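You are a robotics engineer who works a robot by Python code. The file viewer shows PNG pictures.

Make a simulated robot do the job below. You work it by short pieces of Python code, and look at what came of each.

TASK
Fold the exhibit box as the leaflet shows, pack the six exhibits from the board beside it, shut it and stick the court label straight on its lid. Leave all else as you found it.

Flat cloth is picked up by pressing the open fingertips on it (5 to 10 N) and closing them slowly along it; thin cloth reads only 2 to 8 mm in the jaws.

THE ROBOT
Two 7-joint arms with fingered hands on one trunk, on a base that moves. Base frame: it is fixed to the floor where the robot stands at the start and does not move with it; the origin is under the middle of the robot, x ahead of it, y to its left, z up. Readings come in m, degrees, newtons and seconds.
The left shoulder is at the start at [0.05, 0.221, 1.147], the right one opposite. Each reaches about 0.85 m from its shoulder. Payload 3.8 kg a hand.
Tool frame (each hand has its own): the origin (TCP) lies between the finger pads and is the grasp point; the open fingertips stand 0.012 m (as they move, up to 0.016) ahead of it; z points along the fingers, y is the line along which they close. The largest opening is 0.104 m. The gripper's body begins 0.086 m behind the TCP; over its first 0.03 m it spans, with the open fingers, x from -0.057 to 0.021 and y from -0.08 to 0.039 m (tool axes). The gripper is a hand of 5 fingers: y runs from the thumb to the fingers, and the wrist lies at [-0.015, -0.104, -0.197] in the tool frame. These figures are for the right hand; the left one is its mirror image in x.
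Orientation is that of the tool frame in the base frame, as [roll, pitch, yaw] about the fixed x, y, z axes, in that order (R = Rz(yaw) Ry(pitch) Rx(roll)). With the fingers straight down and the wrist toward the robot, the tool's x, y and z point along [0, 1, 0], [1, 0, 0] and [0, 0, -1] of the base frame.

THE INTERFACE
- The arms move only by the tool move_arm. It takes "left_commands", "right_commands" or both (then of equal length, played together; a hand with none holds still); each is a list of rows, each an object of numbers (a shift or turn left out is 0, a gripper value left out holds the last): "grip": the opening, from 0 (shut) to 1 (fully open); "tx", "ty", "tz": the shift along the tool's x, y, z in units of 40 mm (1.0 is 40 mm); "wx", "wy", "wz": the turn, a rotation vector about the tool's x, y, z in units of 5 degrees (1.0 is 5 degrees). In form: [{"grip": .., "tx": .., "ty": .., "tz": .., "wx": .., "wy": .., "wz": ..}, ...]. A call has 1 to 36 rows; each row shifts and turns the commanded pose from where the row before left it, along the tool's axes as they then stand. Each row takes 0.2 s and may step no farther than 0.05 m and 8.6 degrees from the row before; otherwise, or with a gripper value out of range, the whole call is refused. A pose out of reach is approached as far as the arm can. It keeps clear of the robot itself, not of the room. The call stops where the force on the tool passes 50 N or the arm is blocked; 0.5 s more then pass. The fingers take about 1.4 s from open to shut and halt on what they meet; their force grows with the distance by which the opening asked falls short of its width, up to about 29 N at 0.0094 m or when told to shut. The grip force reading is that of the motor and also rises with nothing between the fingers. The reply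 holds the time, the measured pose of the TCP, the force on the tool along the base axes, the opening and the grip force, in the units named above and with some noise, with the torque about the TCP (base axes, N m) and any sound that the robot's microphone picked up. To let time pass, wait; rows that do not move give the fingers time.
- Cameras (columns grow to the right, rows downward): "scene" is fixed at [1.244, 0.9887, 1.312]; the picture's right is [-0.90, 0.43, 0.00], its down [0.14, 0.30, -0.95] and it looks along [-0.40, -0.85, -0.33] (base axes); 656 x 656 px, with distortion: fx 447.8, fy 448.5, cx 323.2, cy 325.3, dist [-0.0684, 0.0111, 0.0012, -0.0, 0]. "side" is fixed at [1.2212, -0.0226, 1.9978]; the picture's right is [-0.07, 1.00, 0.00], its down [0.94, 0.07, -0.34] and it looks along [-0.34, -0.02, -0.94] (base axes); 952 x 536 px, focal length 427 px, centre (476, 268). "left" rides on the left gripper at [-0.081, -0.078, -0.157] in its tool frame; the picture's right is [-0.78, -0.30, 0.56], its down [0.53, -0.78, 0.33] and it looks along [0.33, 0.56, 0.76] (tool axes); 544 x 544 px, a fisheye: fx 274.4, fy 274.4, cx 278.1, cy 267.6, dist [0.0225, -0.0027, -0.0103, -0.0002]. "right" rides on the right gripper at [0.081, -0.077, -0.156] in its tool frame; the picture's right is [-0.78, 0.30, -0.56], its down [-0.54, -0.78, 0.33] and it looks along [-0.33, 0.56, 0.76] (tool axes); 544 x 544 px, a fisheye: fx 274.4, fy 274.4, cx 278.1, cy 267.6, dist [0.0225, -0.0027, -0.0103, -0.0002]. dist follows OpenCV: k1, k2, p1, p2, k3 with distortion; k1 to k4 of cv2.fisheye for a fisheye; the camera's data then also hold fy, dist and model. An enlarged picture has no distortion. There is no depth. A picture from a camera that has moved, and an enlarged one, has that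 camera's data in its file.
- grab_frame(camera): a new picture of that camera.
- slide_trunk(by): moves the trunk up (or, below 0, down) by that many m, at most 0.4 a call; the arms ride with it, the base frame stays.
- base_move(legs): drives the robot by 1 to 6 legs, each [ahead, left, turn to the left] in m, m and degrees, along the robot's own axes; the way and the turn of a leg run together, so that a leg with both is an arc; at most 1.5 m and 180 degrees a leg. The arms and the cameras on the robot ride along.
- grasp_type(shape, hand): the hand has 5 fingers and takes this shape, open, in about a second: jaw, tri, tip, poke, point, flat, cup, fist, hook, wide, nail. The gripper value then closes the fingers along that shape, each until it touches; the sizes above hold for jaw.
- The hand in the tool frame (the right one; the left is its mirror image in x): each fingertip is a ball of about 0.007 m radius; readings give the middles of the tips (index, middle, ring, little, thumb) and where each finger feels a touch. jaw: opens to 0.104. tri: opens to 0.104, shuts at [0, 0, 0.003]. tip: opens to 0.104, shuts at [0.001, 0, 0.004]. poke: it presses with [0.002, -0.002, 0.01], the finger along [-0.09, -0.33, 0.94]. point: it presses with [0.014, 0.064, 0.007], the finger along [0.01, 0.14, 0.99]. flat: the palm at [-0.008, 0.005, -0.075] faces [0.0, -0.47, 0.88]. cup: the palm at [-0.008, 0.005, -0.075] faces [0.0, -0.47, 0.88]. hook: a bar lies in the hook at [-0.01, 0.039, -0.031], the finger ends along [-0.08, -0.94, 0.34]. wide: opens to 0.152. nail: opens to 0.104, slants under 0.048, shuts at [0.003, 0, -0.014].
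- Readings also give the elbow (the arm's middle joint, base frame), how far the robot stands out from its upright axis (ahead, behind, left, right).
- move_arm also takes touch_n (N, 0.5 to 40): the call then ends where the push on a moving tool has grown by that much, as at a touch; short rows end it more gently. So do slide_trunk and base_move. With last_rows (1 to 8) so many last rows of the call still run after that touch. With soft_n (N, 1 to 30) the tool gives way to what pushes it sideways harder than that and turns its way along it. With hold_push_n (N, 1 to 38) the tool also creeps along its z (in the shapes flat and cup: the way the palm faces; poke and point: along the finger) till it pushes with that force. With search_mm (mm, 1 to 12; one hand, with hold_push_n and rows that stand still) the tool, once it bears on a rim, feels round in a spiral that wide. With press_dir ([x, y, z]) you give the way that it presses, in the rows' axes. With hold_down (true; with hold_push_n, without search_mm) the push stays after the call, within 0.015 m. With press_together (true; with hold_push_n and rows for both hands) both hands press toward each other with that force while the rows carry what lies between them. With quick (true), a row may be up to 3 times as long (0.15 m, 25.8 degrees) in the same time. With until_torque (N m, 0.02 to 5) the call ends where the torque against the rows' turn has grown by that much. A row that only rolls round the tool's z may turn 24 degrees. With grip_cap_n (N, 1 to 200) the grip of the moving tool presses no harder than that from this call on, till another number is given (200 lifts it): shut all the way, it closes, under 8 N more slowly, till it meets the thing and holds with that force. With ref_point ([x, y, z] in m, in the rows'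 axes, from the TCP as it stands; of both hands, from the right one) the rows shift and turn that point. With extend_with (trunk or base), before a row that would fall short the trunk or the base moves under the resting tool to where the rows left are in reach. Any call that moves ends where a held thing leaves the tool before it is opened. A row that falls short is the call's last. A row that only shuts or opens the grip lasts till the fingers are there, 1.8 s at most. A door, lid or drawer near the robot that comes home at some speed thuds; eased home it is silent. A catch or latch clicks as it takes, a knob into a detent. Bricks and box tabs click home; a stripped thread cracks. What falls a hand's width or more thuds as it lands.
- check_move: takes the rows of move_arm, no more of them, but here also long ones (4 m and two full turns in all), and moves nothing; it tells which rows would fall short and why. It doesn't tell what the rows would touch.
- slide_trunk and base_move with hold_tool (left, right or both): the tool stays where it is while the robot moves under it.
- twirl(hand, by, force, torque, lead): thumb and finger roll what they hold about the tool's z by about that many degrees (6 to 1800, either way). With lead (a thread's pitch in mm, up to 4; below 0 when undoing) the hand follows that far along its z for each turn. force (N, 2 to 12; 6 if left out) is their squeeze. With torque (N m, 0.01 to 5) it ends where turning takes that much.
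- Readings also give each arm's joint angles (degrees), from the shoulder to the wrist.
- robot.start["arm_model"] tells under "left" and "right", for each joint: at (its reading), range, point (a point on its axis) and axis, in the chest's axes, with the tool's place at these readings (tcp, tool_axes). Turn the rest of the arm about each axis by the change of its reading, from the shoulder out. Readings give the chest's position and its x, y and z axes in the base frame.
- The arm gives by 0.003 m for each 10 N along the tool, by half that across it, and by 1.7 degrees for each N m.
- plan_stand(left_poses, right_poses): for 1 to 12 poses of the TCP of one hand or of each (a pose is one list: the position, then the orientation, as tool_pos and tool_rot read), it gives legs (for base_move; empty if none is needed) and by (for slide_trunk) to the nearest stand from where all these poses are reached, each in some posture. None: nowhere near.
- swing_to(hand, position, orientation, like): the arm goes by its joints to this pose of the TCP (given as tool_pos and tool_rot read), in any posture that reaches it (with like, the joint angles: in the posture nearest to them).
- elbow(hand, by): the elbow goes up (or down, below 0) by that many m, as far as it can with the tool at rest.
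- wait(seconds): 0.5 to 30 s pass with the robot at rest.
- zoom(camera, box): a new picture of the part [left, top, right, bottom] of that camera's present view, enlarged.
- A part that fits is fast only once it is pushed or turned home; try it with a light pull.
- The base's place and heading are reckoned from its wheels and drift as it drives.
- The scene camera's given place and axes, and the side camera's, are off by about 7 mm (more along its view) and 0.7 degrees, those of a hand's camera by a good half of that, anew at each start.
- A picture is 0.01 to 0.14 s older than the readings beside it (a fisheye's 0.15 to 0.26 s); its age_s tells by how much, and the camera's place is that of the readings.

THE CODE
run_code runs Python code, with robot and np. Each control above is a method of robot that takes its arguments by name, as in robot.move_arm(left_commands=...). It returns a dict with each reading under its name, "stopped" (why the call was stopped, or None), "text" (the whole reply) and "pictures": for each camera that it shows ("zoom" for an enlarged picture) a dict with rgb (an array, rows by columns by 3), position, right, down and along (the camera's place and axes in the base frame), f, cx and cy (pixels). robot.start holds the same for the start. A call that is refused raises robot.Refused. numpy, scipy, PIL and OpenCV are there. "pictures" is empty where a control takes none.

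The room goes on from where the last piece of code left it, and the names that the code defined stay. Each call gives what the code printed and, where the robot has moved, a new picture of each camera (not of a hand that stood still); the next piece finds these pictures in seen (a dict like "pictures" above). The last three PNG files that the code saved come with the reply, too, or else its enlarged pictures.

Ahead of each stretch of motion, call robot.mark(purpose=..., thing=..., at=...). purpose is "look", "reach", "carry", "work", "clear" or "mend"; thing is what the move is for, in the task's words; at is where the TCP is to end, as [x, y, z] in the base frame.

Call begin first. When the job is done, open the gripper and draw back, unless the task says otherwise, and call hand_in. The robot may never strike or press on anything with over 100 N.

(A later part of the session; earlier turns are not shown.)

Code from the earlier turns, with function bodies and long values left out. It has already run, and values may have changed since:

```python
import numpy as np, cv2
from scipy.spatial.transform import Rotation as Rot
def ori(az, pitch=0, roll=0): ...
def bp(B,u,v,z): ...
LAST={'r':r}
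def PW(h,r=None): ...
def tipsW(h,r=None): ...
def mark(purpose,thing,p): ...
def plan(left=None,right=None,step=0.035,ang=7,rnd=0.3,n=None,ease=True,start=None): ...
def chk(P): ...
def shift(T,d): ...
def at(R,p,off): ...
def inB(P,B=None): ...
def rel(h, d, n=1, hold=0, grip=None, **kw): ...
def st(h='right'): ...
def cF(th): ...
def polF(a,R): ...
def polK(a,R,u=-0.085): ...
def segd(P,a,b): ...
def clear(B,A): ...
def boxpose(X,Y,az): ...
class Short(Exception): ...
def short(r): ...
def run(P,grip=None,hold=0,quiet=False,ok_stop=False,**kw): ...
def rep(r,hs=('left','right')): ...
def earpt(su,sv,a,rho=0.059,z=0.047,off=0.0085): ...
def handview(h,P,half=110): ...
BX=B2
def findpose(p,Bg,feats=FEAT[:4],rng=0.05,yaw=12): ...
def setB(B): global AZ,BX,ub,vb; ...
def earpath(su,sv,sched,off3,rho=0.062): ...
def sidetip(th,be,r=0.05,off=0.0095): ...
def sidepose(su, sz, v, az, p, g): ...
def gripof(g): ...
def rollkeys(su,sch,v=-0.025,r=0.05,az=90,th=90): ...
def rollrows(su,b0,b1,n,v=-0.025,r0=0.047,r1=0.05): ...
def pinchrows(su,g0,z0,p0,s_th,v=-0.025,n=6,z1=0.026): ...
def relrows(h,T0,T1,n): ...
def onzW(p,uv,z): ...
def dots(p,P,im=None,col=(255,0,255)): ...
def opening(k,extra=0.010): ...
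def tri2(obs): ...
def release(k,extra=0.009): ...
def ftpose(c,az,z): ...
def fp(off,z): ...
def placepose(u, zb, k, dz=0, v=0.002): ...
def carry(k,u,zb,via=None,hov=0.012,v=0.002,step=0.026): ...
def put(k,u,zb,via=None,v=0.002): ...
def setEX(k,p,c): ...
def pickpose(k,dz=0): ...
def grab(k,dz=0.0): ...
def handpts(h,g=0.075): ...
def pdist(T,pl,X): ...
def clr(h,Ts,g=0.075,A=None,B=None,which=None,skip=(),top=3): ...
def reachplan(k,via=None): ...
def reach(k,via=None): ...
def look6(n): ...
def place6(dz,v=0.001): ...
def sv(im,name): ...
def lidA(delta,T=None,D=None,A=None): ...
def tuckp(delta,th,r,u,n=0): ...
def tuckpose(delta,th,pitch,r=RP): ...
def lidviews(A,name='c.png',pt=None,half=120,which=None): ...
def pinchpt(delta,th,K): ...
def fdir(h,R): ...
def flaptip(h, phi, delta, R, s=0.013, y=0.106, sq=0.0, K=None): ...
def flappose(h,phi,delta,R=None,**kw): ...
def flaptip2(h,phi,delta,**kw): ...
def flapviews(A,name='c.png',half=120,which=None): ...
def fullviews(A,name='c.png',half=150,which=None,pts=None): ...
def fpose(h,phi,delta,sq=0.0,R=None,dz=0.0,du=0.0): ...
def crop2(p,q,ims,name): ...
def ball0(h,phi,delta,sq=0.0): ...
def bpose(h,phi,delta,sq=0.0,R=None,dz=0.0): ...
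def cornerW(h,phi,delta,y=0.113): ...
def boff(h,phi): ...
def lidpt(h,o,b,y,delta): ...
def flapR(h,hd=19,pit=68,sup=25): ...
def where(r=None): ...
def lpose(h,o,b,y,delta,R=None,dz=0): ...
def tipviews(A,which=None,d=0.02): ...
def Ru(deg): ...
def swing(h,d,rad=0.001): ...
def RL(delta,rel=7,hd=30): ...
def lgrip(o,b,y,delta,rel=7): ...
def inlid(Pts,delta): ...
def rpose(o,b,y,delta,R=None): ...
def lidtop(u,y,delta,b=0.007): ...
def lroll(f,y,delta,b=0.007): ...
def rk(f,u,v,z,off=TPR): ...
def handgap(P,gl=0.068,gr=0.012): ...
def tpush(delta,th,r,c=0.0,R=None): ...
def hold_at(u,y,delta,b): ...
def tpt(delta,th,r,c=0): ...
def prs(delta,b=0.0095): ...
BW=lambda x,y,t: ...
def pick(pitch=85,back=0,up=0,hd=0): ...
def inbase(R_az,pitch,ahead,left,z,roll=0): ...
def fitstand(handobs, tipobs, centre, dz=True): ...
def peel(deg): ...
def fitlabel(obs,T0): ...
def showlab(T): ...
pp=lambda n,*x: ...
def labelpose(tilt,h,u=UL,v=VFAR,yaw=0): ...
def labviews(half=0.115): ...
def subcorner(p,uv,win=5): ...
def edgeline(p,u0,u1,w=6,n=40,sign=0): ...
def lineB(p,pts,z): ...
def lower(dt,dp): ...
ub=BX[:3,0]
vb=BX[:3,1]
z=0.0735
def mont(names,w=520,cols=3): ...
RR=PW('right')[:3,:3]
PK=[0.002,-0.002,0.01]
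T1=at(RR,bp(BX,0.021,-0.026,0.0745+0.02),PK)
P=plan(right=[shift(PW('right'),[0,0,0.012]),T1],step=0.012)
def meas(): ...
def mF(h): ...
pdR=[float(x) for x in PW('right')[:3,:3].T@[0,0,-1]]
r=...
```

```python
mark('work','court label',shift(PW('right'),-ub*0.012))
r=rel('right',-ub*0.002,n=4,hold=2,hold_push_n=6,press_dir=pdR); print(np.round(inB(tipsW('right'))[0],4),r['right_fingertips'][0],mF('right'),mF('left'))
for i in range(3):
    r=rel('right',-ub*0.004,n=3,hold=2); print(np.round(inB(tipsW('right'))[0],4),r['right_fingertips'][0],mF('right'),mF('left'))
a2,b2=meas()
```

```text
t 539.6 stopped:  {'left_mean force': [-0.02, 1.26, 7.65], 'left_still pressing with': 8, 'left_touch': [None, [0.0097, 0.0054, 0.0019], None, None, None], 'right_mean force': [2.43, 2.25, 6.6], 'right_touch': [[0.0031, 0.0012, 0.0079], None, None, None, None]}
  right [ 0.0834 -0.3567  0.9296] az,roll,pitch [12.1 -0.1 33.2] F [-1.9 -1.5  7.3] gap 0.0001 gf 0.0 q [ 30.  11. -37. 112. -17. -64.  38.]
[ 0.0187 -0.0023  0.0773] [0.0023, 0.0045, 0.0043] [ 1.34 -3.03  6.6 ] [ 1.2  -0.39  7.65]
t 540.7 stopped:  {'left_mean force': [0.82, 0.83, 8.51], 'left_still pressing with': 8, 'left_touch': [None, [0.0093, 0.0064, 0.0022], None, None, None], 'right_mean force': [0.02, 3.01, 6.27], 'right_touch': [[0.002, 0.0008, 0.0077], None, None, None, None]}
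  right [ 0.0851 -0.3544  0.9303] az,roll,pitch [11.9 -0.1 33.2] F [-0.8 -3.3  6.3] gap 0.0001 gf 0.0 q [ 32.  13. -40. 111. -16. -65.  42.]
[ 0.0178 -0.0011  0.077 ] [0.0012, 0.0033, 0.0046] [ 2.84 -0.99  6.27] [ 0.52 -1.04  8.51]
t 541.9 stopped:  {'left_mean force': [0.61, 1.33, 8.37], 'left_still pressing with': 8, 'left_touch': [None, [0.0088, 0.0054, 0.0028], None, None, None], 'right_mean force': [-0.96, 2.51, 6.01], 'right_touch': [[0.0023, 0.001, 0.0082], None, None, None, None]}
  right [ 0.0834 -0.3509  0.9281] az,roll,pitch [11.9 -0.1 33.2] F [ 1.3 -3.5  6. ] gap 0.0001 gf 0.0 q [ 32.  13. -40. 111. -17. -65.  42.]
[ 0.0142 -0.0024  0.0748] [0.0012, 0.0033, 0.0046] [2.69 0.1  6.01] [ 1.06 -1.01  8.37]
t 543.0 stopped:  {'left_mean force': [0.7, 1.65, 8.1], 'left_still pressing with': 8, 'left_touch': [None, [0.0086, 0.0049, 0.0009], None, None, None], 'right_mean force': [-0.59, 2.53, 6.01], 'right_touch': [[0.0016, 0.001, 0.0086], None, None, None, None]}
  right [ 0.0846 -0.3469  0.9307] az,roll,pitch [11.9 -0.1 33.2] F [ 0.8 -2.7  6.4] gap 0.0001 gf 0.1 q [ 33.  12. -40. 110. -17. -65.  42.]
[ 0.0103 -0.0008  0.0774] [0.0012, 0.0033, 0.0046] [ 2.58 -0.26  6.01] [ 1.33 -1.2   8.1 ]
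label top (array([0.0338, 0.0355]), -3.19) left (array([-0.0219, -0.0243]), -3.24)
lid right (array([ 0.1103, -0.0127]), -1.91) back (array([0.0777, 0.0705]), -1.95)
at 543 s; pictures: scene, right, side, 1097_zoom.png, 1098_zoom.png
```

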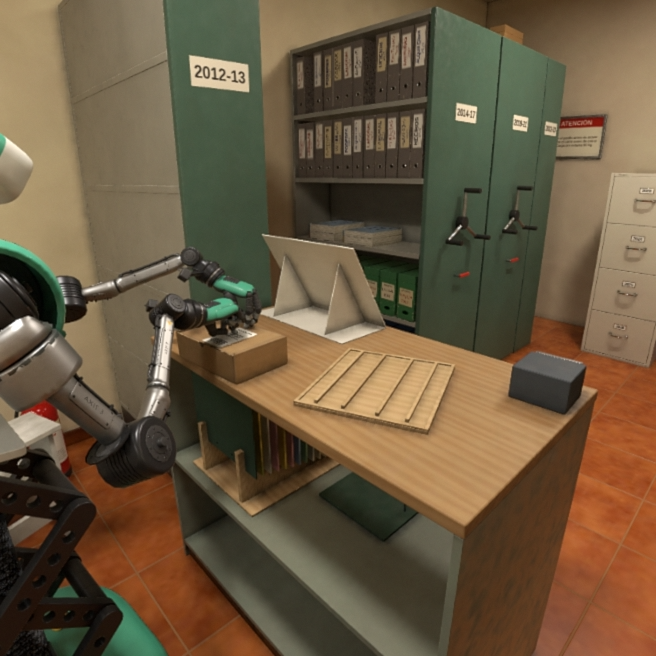

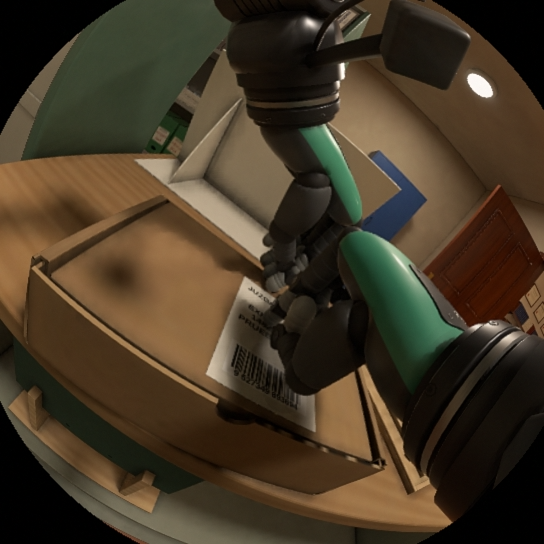

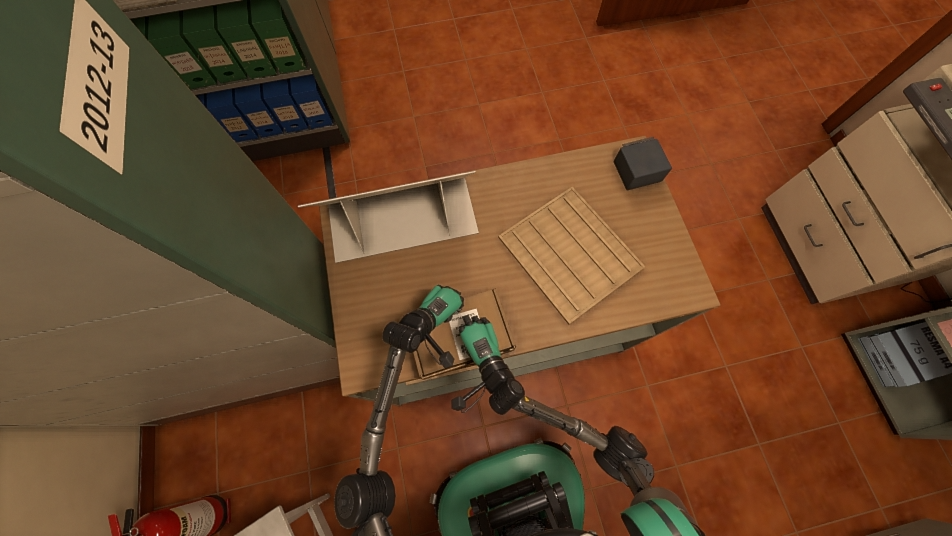

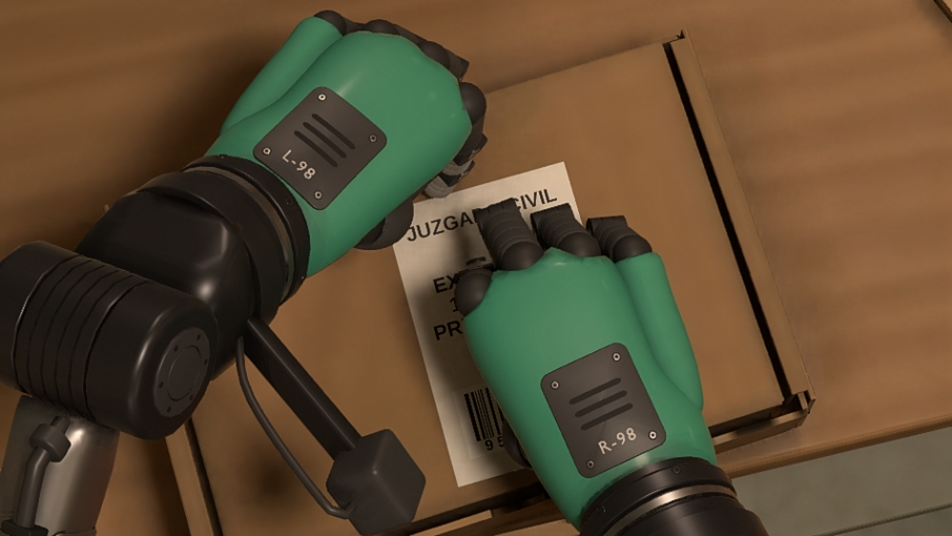

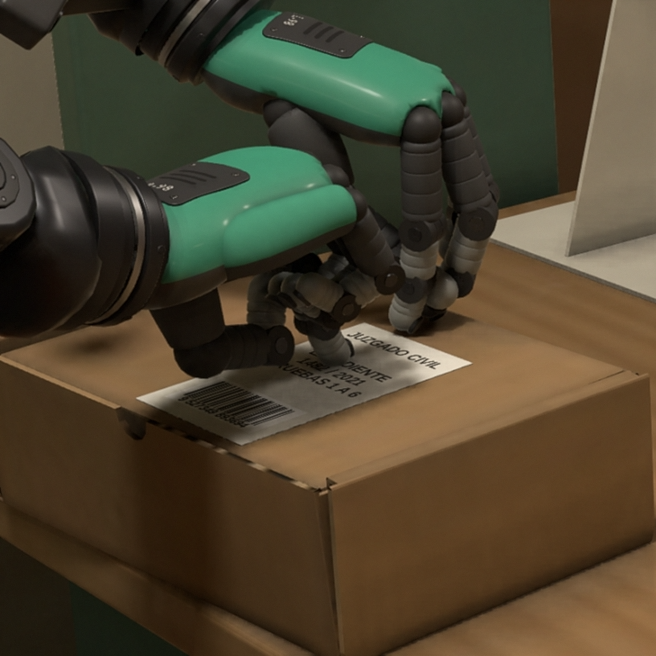

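```python
th=np.radians(-3.23); eu=np.array([np.cos(th),np.sin(th)]); ev=np.array([-np.sin(th),np.cos(th)])
cu=np.array([-0.0219,-0.0243])@eu+0.0379; cv_=np.array([0.0338,0.0355])@ev-0.05715
LC=cu*eu+cv_*ev; print('label centre (vision)',LC)
pv=LC+eu*0.014-ev*(0.05715+0.005); pk=pv+[0.003,-0.003]; print(pv,pk)
RR=ori(12,33); IT=np.array([0.0016,0.0035,0.004])
T1=at(RR,bp(BX,pk[0],pk[1],0.0855),IT)
TL1=shift(PW('left'),[0,0,0.022])
P=plan(right=[shift(PW('right'),[-0.006,0,0.012]),shift(T1,[0.008,0,0.006]),T1],left=[TL1],step=0.02); chk(P); print(handgap(P,0,0))
mark('mend','court label',T1)
run(P); st('right')
rel('right',[0,0,-0.014],n=4,touch_n=1.5); st('right')
a2,b2=meas(); hl=handview('left',bp(BX,0.025,-0.075,0.074),60)
```

```text
label centre (vision) [ 0.01626058 -0.02075111]
[ 0.02673654 -0.0835912 ] [ 0.02973654 -0.0865912 ]
left: every row is in reach
left fingertips at the last pose, as now bent (base frame): [[0.913, -0.084, 0.949], [0.897, -0.095, 0.949], [0.885, -0.106, 0.952], [0.876, -0.118, 0.964], [0.897, -0.082, 0.957]]
right: every row is in reach
right fingertips at the last pose, as now bent (base frame): [[1.026, -0.023, 0.932], [1.051, 0.001, 0.972], [1.051, 0.019, 0.977], [1.05, 0.033, 0.981], [1.055, -0.014, 0.967]]
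(0.03, 'tmid', 'ipip')
t 545.5 stopped:  {}
  left [ 0.137  -0.3346  0.952 ] az,roll,pitch [-51.7  -0.3  12.1] F [ 0.4 -0.7  0.2] gap 0.0 gf 28.7 q [ 69.  18. -46.  72.  70. -64. -23.]
  right [-0.0015 -0.3735  0.9337] az,roll,pitch [12.2 -0.1 32.7] F [ 0.2  0.6 -0.3] gap 0.0001 gf 0.1 q [ 22.  19. -42. 130. -22. -73.  42.]
   tips [[0.0273, -0.0932, 0.0796], [0.0257, -0.1198, 0.1159]] [0.0019, -0.0004, 0.0032] Fbox [-0.5  0.3 -0.3] touch None
t 546.5 stopped: stopped in row 3 (right hand): the force on the tool changed by as much as was asked; the  {'right_touch': [[0.0027, -0.0025, 0.0081], None, None, None, None]}
  right [-3.000e-04 -3.742e-01  9.332e-01] az,roll,pitch [12.2 -0.1 32.7] F [-0.3 -0.  -0.2] gap 0.0001 gf 0.1 q [ 21.  19. -42. 129. -22. -72.  42.]
   tips [[0.0273, -0.0918, 0.0797], [0.0265, -0.1187, 0.1154]] [0.0026, 0.0002, 0.0029] Fbox [-0.  -0.3 -0.2] touch [[0.0027, -0.0025, 0.0081], None, None, None, None]
label top (array([0.0338, 0.0355]), -3.26) left (array([-0.0219, -0.0243]), -3.29)
lid right (array([ 0.1103, -0.0122]), -1.9) back (array([0.0777, 0.0705]), -1.94)
at 547 s; pictures: scene, right, left, side, 1104_zoom.png, 1105_zoom.png, 1107_zoom.png
```

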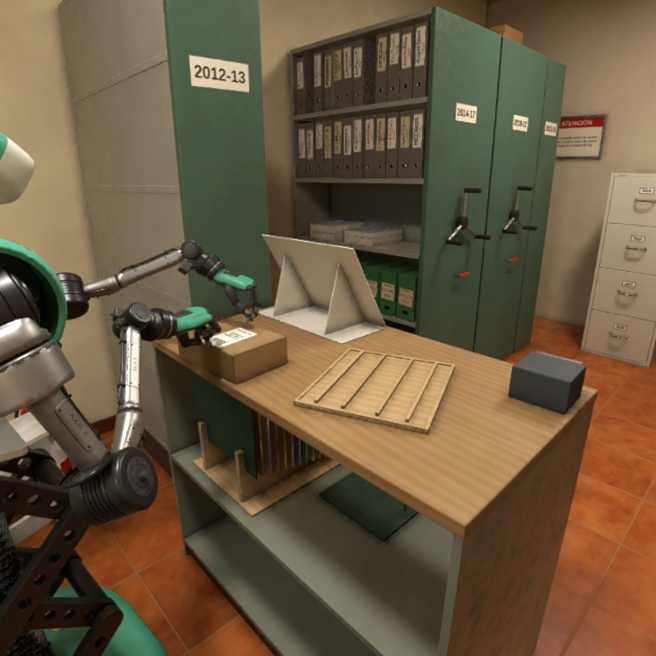

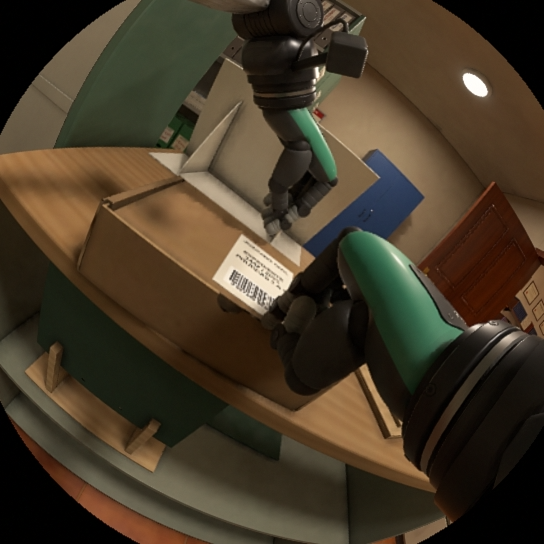

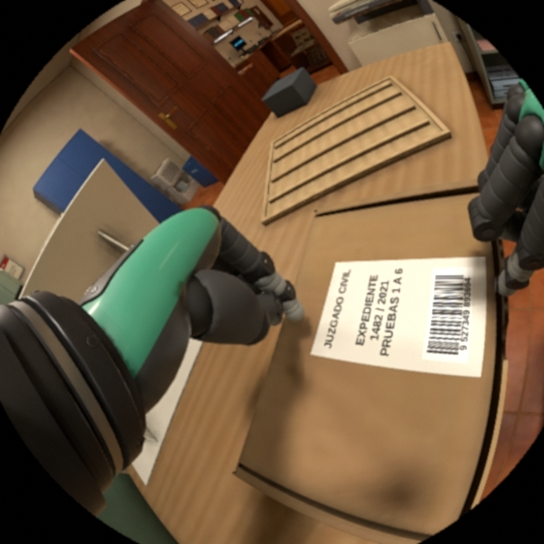

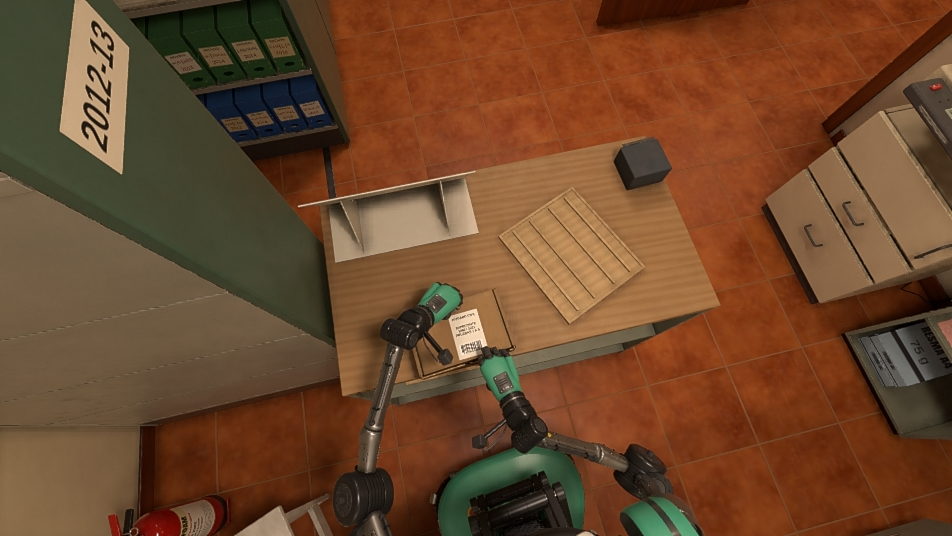

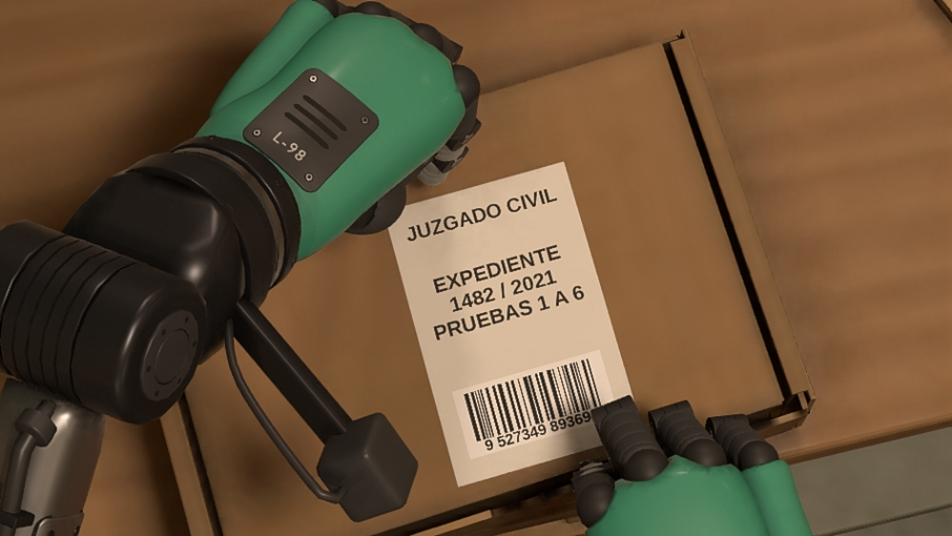

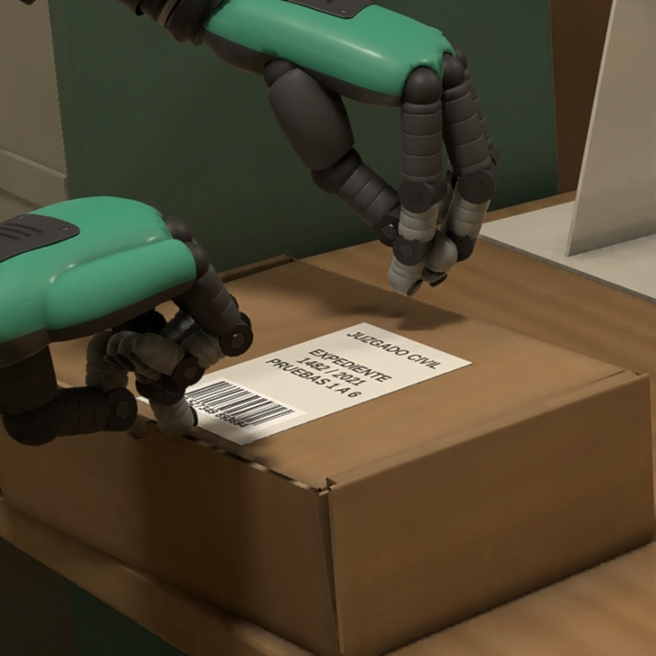

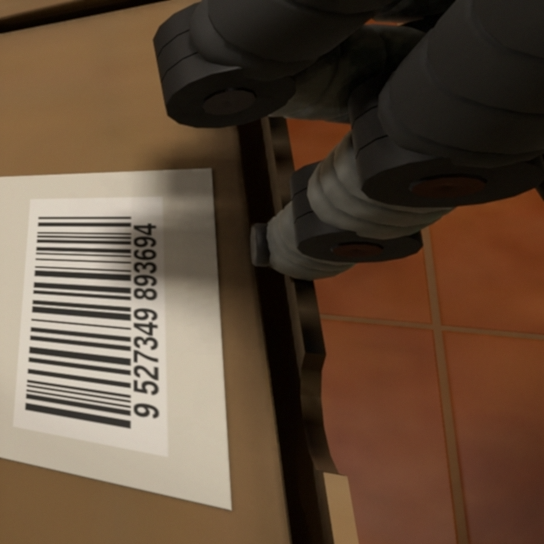

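```python
pdR=[float(x) for x in PW('right')[:3,:3].T@[0,0,-1]]
evW=ub*ev[0]+vb*ev[1]
mark('mend','court label',shift(PW('right'),evW*0.019))
r=rel('right',evW*0.006,n=2); 
r=rel('right',evW*0.011,n=8,hold=2,hold_push_n=3,press_dir=pdR); print(np.round(inB(tipsW('right'))[0],4),r['right_fingertips'][0],mF('right'))
a2,b2=meas(); hl=handview('left',bp(BX,0.025,-0.075,0.074),60)
```

```text
t 547.3 stopped:  {}
  right [ 0.0053 -0.3741  0.9327] az,roll,pitch [12.2 -0.1 32.7] F [-0.1 -0.6  0.1] gap 0.0001 gf 0.0 q [ 22.  18. -42. 128. -21. -72.  42.]
t 549.5 stopped:  {'left_mean force': [0.1, 0.29, 0.19], 'right_mean force': [2.04, 0.0, 3.78], 'right_touch': [[0.003, -0.002, 0.0078], None, None, None, None]}
  right [ 0.0153 -0.3732  0.9286] az,roll,pitch [12.2 -0.1 32.8] F [-2.2  0.1  2.8] gap 0.0001 gf 0.0 q [ 23.  18. -41. 126. -20. -71.  42.]
[ 0.0281 -0.0763  0.0752] [0.0025, 0.0002, 0.0027] [-0.66 -1.93  3.78]
label top (array([0.0338, 0.0355]), -3.25) left (array([-0.0219, -0.0243]), -3.28)
lid right (array([ 0.1103, -0.0122]), -1.9) back (array([0.0777, 0.0705]), -1.96)
at 550 s; pictures: scene, right, side, 1111_zoom.png, 1112_zoom.png, 1114_zoom.png
```

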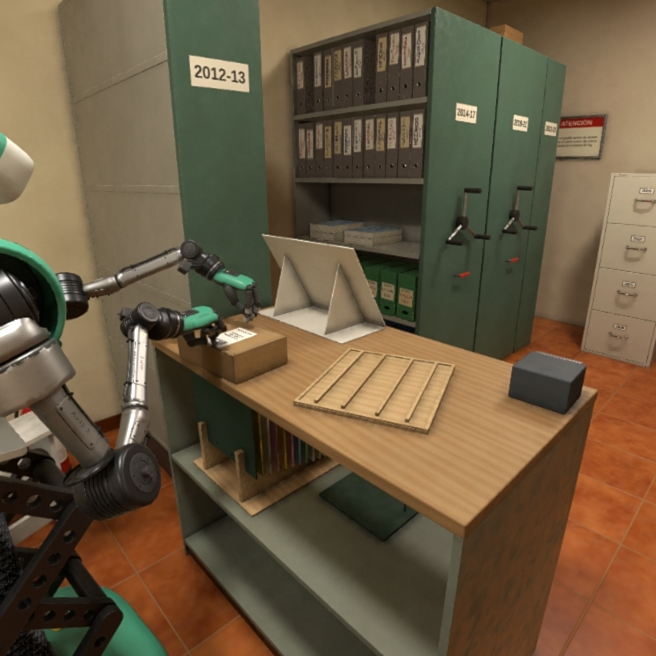

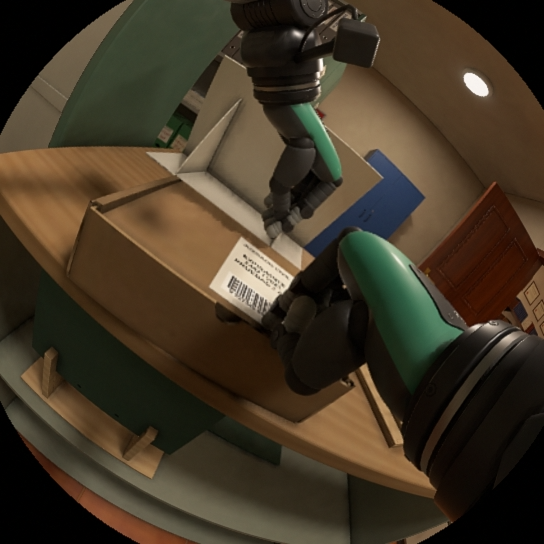

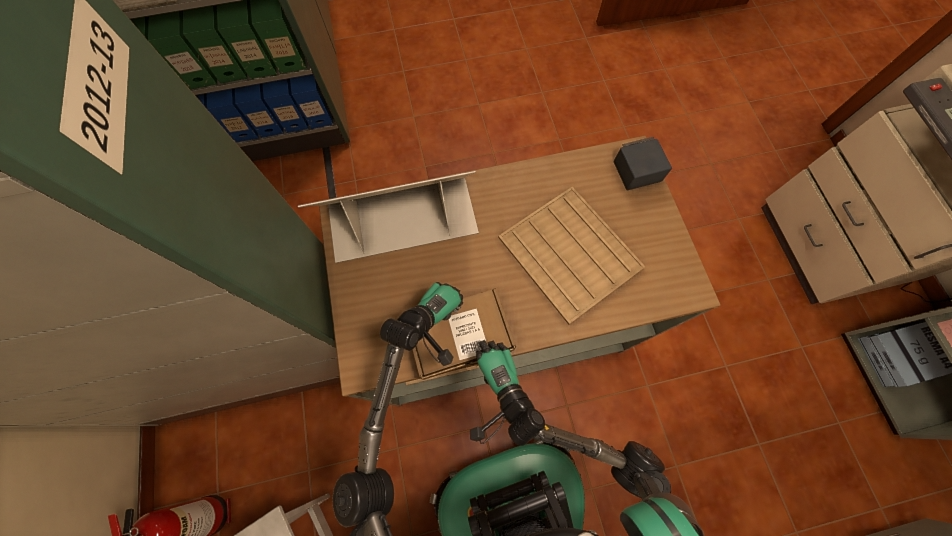

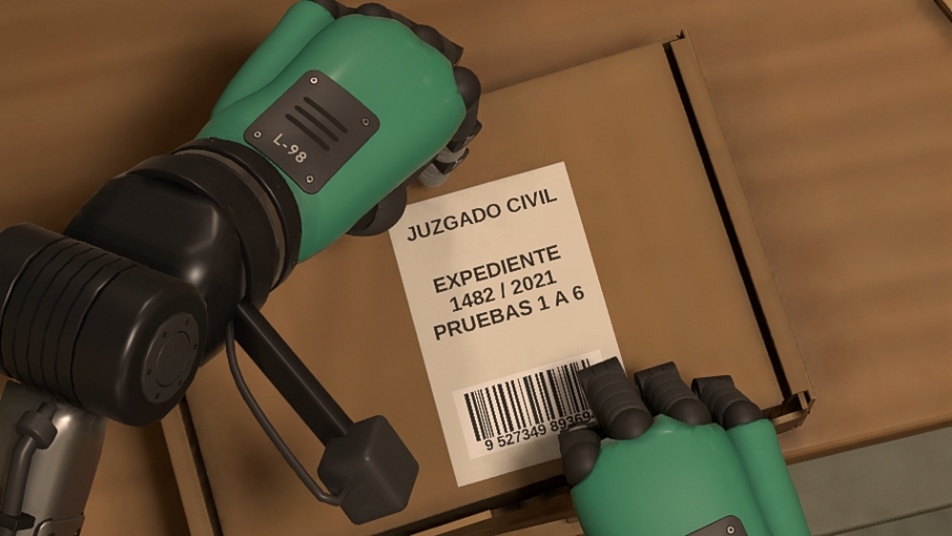

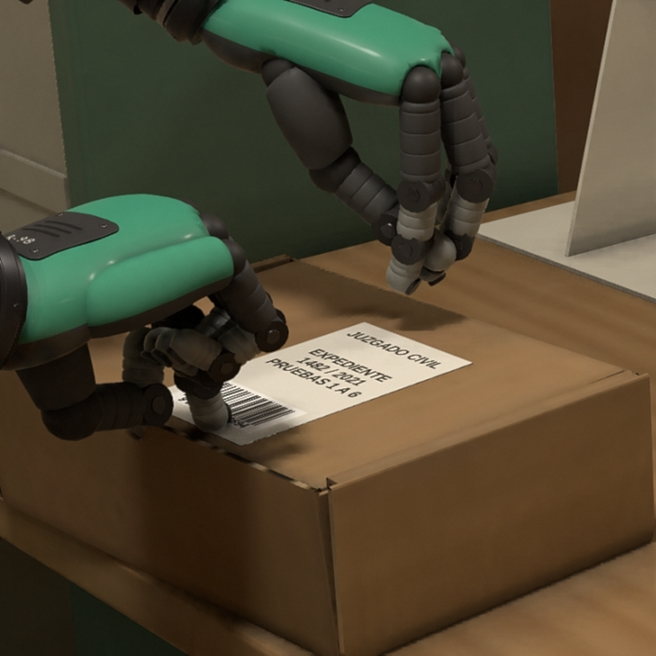

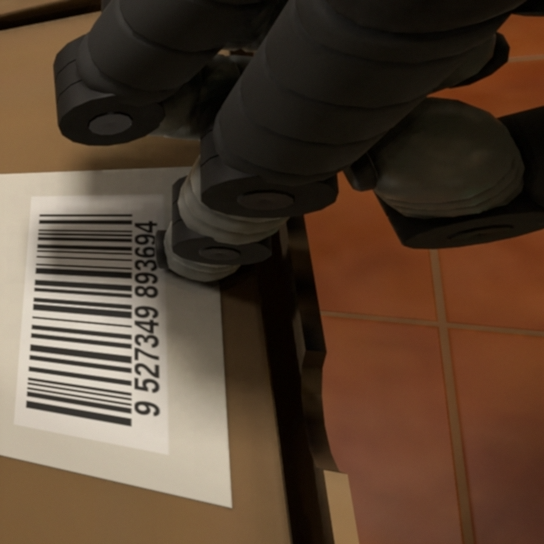

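```python
mark('mend','court label',shift(PW('right'),evW*0.004))
r=rel('right',-evW*0.0095,n=5,hold=1,hold_push_n=4,press_dir=pdR); print(np.round(inB(tipsW('right'))[0],4),r['right_fingertips'][0],r.get('right_touch'))
hl0=handview('left',bp(BX,0.025,-0.075,0.074),45); hr0=handview('right',bp(BX,0.028,-0.082,0.072),40)
sv(np.hstack([hl0['rgb'],hr0['rgb']]),'a.png')
a2,b2=meas()
```

```text
t 551.2 stopped:  {'right_touch': [[0.0041, 0.0037, 0.0114], None, None, None, None]}
  right [ 0.0079 -0.3727  0.9296] az,roll,pitch [12.1 -0.1 33.1] F [ 1.8 -0.7  5.6] gap 0.0001 gf 0.0 q [ 21.  19. -42. 128. -22. -71.  43.]
[ 0.0261 -0.0809  0.0774] [0.0029, 0.0031, 0.0032] [[0.0041, 0.0037, 0.0114], None, None, None, None]
label top (array([0.0338, 0.0355]), -3.29) left (array([-0.0219, -0.0243]), -3.31)
lid right (array([ 0.1103, -0.0134]), -1.9) back (array([0.0784, 0.0705]), -1.96)
at 551 s; pictures: scene, right, side, a.png
```

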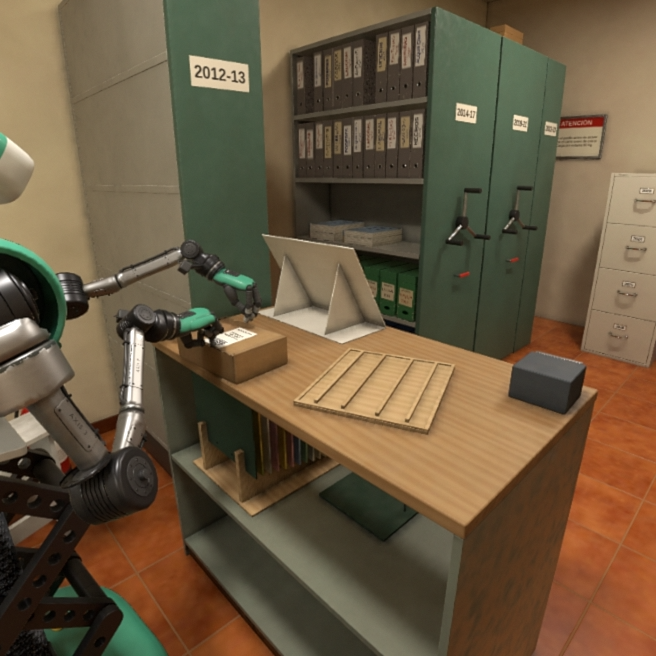

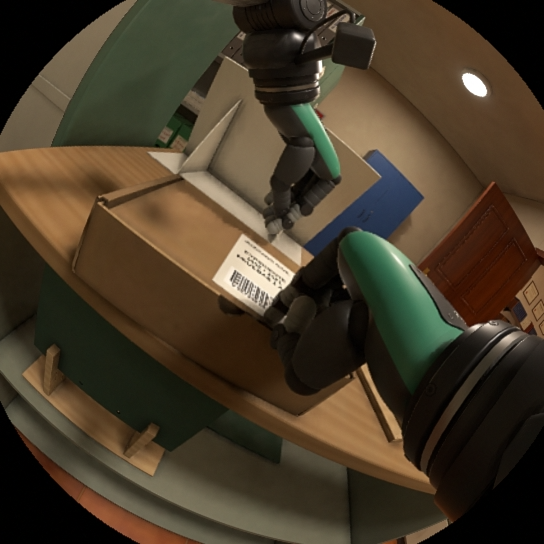

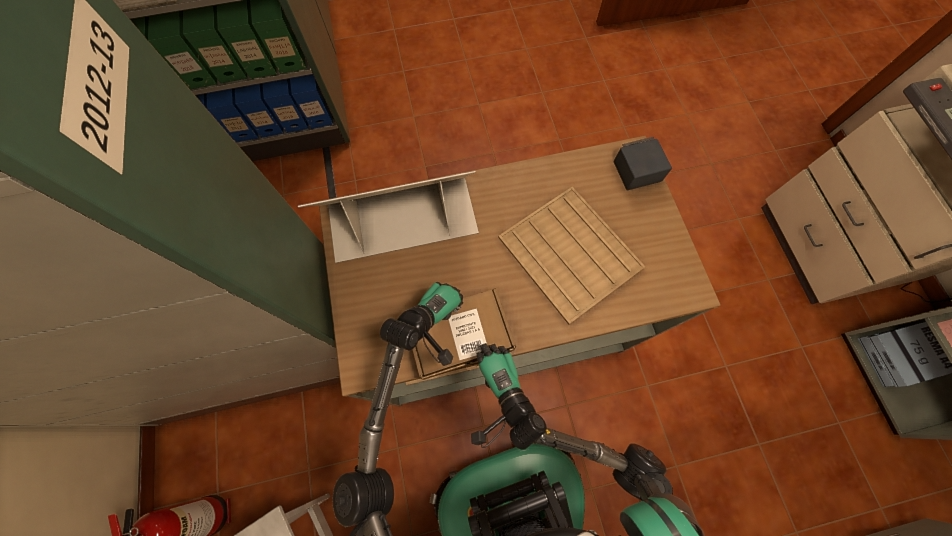

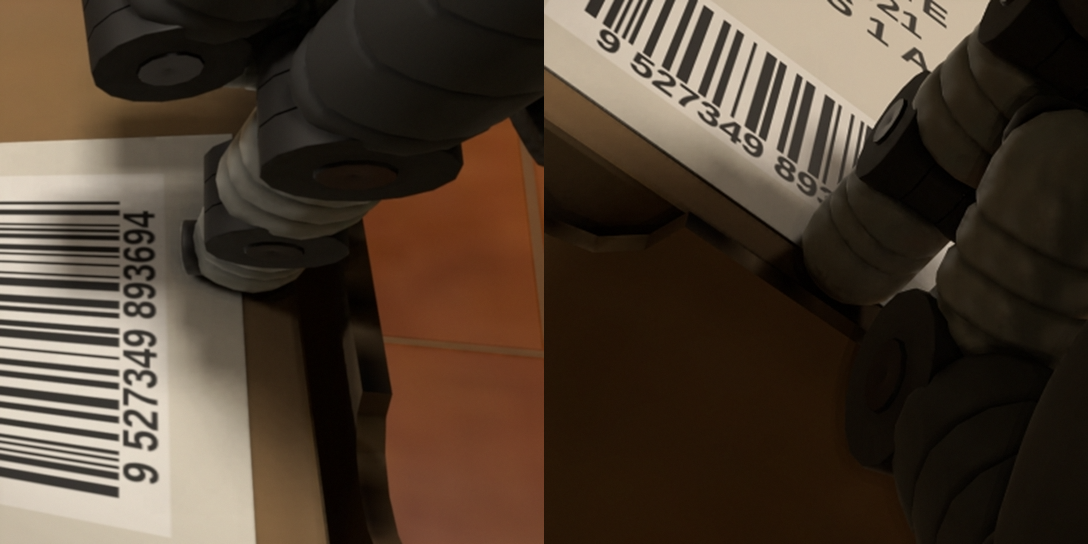

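```python
r=rel('right',-evW*0.006,n=3,hold=2,hold_push_n=4,press_dir=pdR); print(np.round(inB(tipsW('right'))[0],4),r['right_fingertips'][0],r.get('right_touch'),mF('right'))
hl0=handview('left',bp(BX,0.025,-0.075,0.074),45)
r=rel('right',evW*0.016,n=8,hold=2,hold_push_n=4,press_dir=pdR); print(np.round(inB(tipsW('right'))[0],4),r['right_fingertips'][0],r.get('right_touch'),mF('right'))
hl1=handview('left',bp(BX,0.025,-0.075,0.074),45)
a2,b2=meas()
sv(np.hstack([hl0['rgb'],hl1['rgb']]),'a.png'); sv(a2['rgb'],'b.png')
```

```text
t 552.7 stopped:  {'left_mean force': [-0.48, 0.05, -0.22], 'right_mean force': [-2.99, -1.55, 5.7], 'right_touch': [[0.0052, -0.008, 0.0059], None, None, None, None]}
  right [-1.000e-04 -3.733e-01  9.312e-01] az,roll,pitch [12.1  0.  32.9] F [2.6 0.4 5.2] gap 0.0001 gf 0.0 q [ 21.  18. -42. 129. -22. -72.  42.]
[ 0.0264 -0.0987  0.0763] [0.0034, -0.0065, 0.0002] [[0.0052, -0.008, 0.0059], None, None, None, None] [-0.5   3.33  5.7 ]
t 555.2 stopped:  {'left_mean force': [0.03, -0.37, 0.2], 'right_mean force': [2.11, 0.63, 2.3], 'right_touch': [[0.0047, -0.0027, 0.0061], None, None, None, None]}
  right [ 0.015  -0.3722  0.9293] az,roll,pitch [12.1 -0.1 32.6] F [-2.1  0.5  3.3] gap 0.0001 gf 0.1 q [ 23.  18. -41. 126. -20. -70.  42.]
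[ 0.027  -0.0807  0.0736] [0.0031, -0.0046, 0.0024] [[0.0047, -0.0027, 0.0061], None, None, None, None] [-0.09 -2.2   2.3 ]
label top (array([0.0338, 0.0368]), 2.88) left (array([-0.0217, -0.0243]), -2.96)
lid right (array([ 0.1109, -0.0032]), -1.67) back (array([0.0778, 0.0733]), -2.15)
at 555 s; pictures: scene, right, side, a.png, b.png
```

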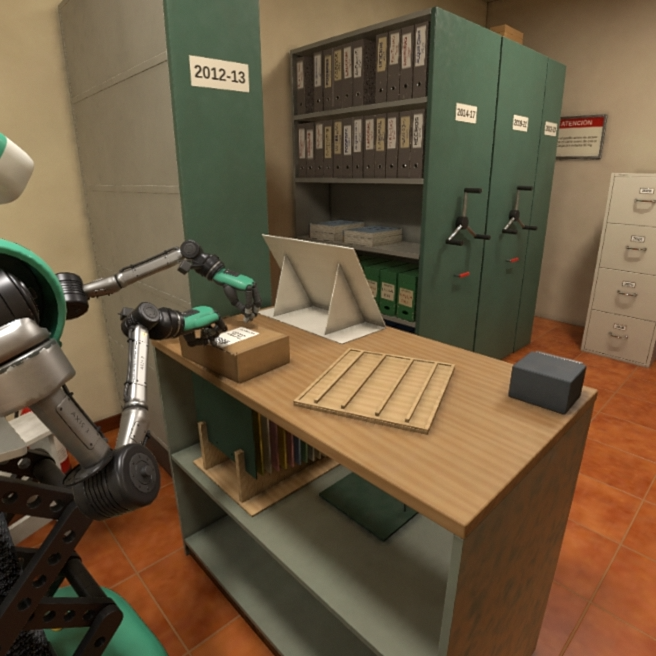

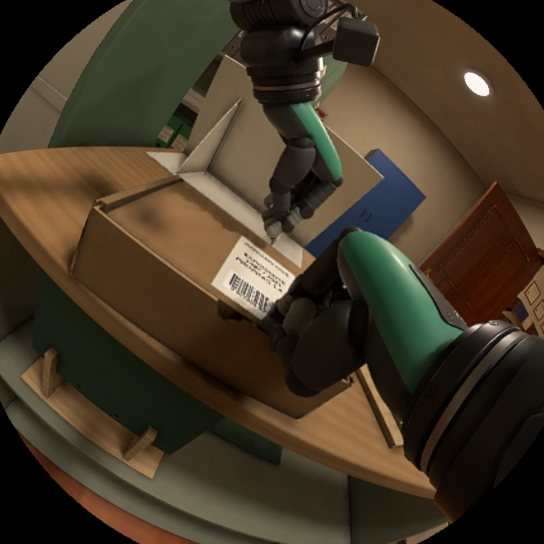

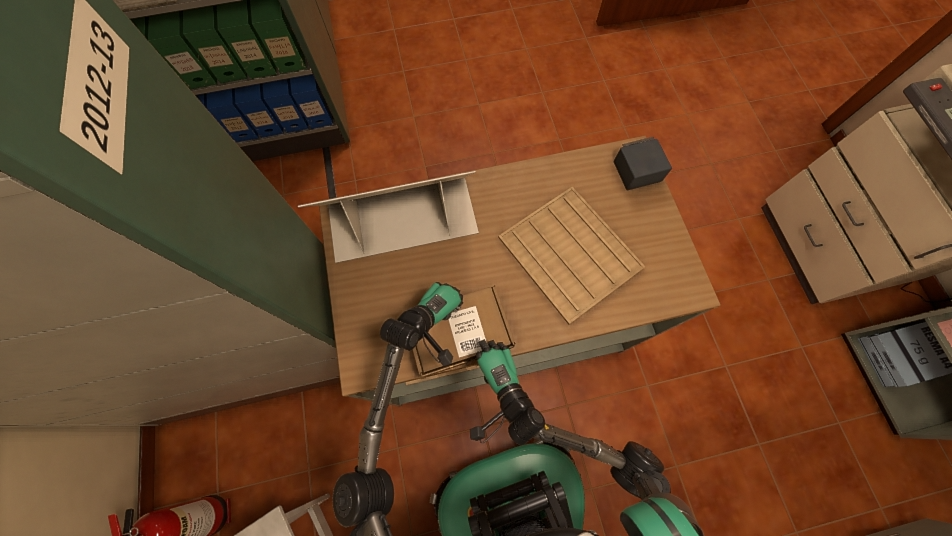

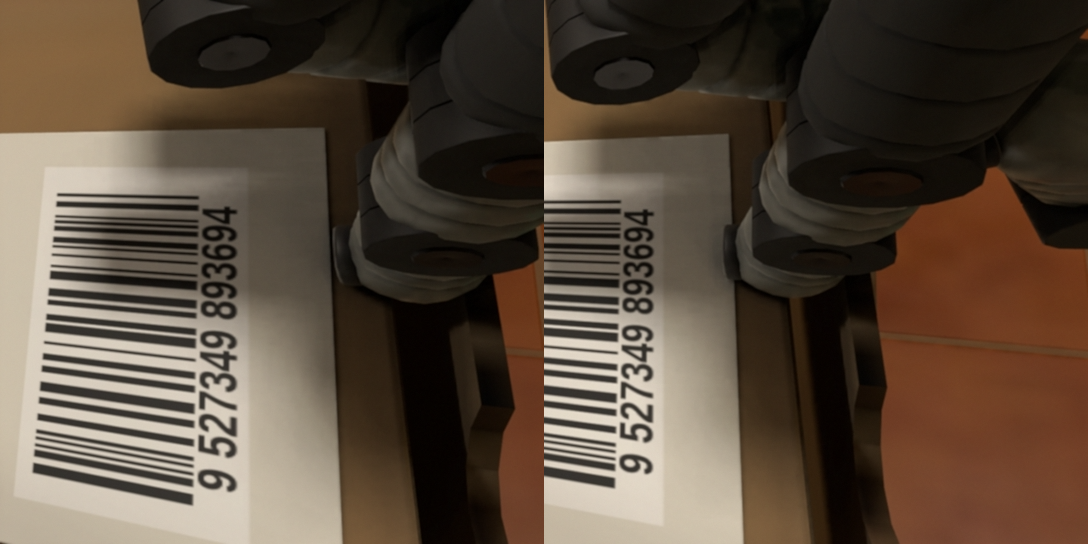

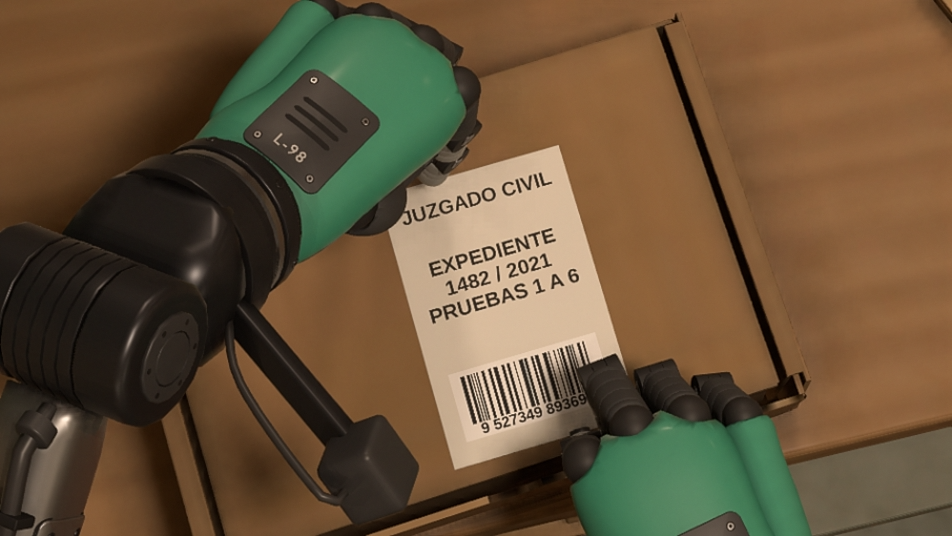

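```python
def labpose(a2,TRg,BLg):
    tr=subcorner(a2,TRg); bl=subcorner(a2,BLg)
    p1=inB(onzW(a2,tr,BX[2,3]+z))[0,:2]; p2=inB(onzW(a2,bl,BX[2,3]+z))[0,:2]
    d=p1-p2; yaw=np.degrees(np.arctan2(d[1],d[0])-np.arctan2(0.1147,0.076))
    return (p1+p2)/2,yaw,np.linalg.norm(d)
print(labpose(a2,(558,145),(455,469)))
print('lid right',lineB(a2,edgeline(a2,(657,32),(776,385),w=4),z),'back',lineB(a2,edgeline(a2,(490,76),(655,27),w=5),z))
print('label left',lineB(a2,edgeline(a2,(392,240),(455,469),w=5),z),'right',lineB(a2,edgeline(a2,(558,145),(620,350),w=5),z),'top',lineB(a2,edgeline(a2,(450,177),(558,145),w=5),z))
LC,yw,_=labpose(a2,(558,145),(455,469))
pv=LC+eu*(0.0379+0.009)+ev*0.036; pk=pv+[0.003,-0.003]; print(pk)
IT=np.array([0.002,0.001,0.003])
T1=at(RR,bp(BX,pk[0],pk[1],0.085),IT)
P=plan(right=[shift(PW('right'),[0,0,0.016]),shift(T1,[-0.01,0,0.007]),T1],step=0.025); chk(P)
TL=PW('left'); print(handgap({'left':(TL,[TL]*len(P['right'][1])),'right':P['right']},0,0))
```

```text
(array([ 0.01701774, -0.01400411]), np.float64(-2.9791558998357535), np.float64(0.13781506293221743))
lid right (array([ 0.1108, -0.0048]), -1.67) back (array([0.0761, 0.0778]), -1.78)
label left (array([-0.0216, -0.0221]), -2.97) right (array([ 0.0556, -0.0031]), -3.12) top (array([0.0349, 0.0426]), -2.92)
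[0.06887163 0.01629616]
right: every row is in reach
right fingertips at the last pose, as now bent (base frame): [[0.917, -0.016, 0.934], [0.935, 0.006, 0.975], [0.935, 0.024, 0.98], [0.934, 0.037, 0.984], [0.939, -0.009, 0.97]]
(0.038, 'ipip', 'ipip')
at 555 s; pictures: scene, side
```

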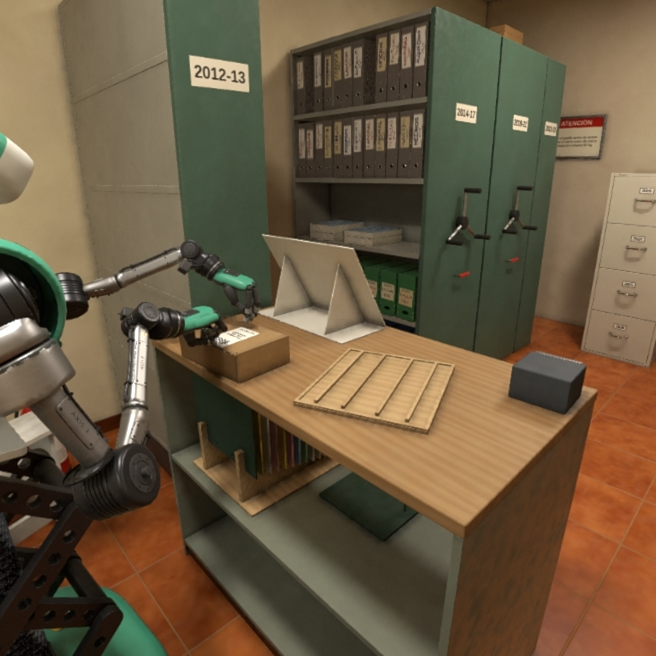

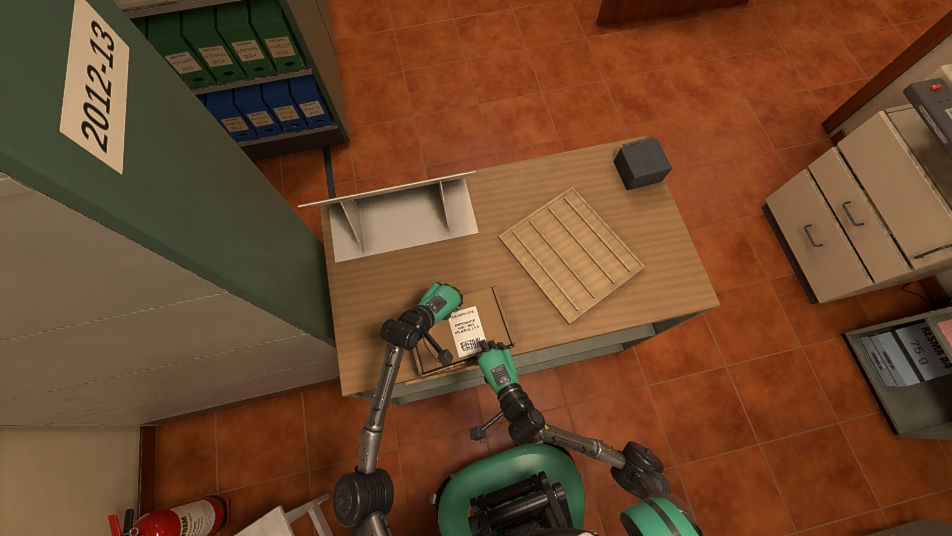

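```python
mark('mend','court label',T1)
run(P); st('right')
rel('right',[0,0,-0.014],n=4,touch_n=1.5); st('right')
euW=ub*eu[0]+vb*eu[1]
r=rel('right',[0,0,0],n=5,hold_push_n=4,press_dir=pdR); print(np.round(inB(tipsW('right'))[0],4),r['right_fingertips'][0],r.get('right_touch'),mF('right'))
hl0=handview('left',bp(BX,0.06,0.02,0.074),45); hr0=handview('right',bp(BX,0.06,0.02,0.074),45)
a2,b2=labviews(); print(labpose(a2,(558,145),(455,469)))
sv(np.hstack([hl0['rgb'],hr0['rgb']]),'a.png'); sv(a2['rgb'],'b.png'); sv(b2['rgb'],'c.png')
```

```text
t 557.0 stopped:  {}
  right [ 0.1116 -0.4042  0.9357] az,roll,pitch [12.2  0.2 32.9] F [ 0.2 -0.4  0.8] gap 0.0001 gf 0.1 q [ 32.  18. -33. 112.  -8. -61.  37.]
   tips [[0.0679, 0.0159, 0.0816], [0.0688, -0.0107, 0.1179]] [0.0038, -0.0003, 0.0033] Fbox [0.4 0.2 0.8] touch None
t 558.2 stopped: stopped in row 3 (right hand): the force on the tool changed by as much as was asked; the  {'right_touch': [[0.002, -0.0021, 0.0077], None, None, None, None]}
  right [ 0.1126 -0.4035  0.931 ] az,roll,pitch [12.2  0.2 33. ] F [0.6 0.4 1.9] gap 0.0001 gf 0.0 q [ 32.  19. -33. 111.  -8. -61.  38.]
   tips [[0.068, 0.0176, 0.0777], [0.0682, -0.0097, 0.1131]] [0.003, 0.0006, 0.0029] Fbox [-0.3  0.6  1.9] touch [[0.002, -0.0021, 0.0077], None, None, None, None]
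t 559.4 stopped:  {'left_mean force': [0.06, -0.08, -0.08], 'right_mean force': [0.16, 0.12, 2.82], 'right_touch': [[0.0023, -0.0015, 0.0082], None, None, None, None]}
  right [ 0.1121 -0.4033  0.9309] az,roll,pitch [12.3  0.4 33. ] F [-1.7  0.3  3.5] gap 0.0001 gf 0.0 q [ 32.  19. -33. 111.  -8. -60.  38.]
[0.0678 0.0172 0.0776] [0.003, 0.0006, 0.0029] [[0.0023, -0.0015, 0.0082], None, None, None, None] [ 0.06 -0.19  2.82]
(array([ 0.01702175, -0.01392189]), np.float64(-3.0330142178999973), np.float64(0.13773213470127396))
at 559 s; pictures: scene, right, side, a.png, b.png, c.png
```

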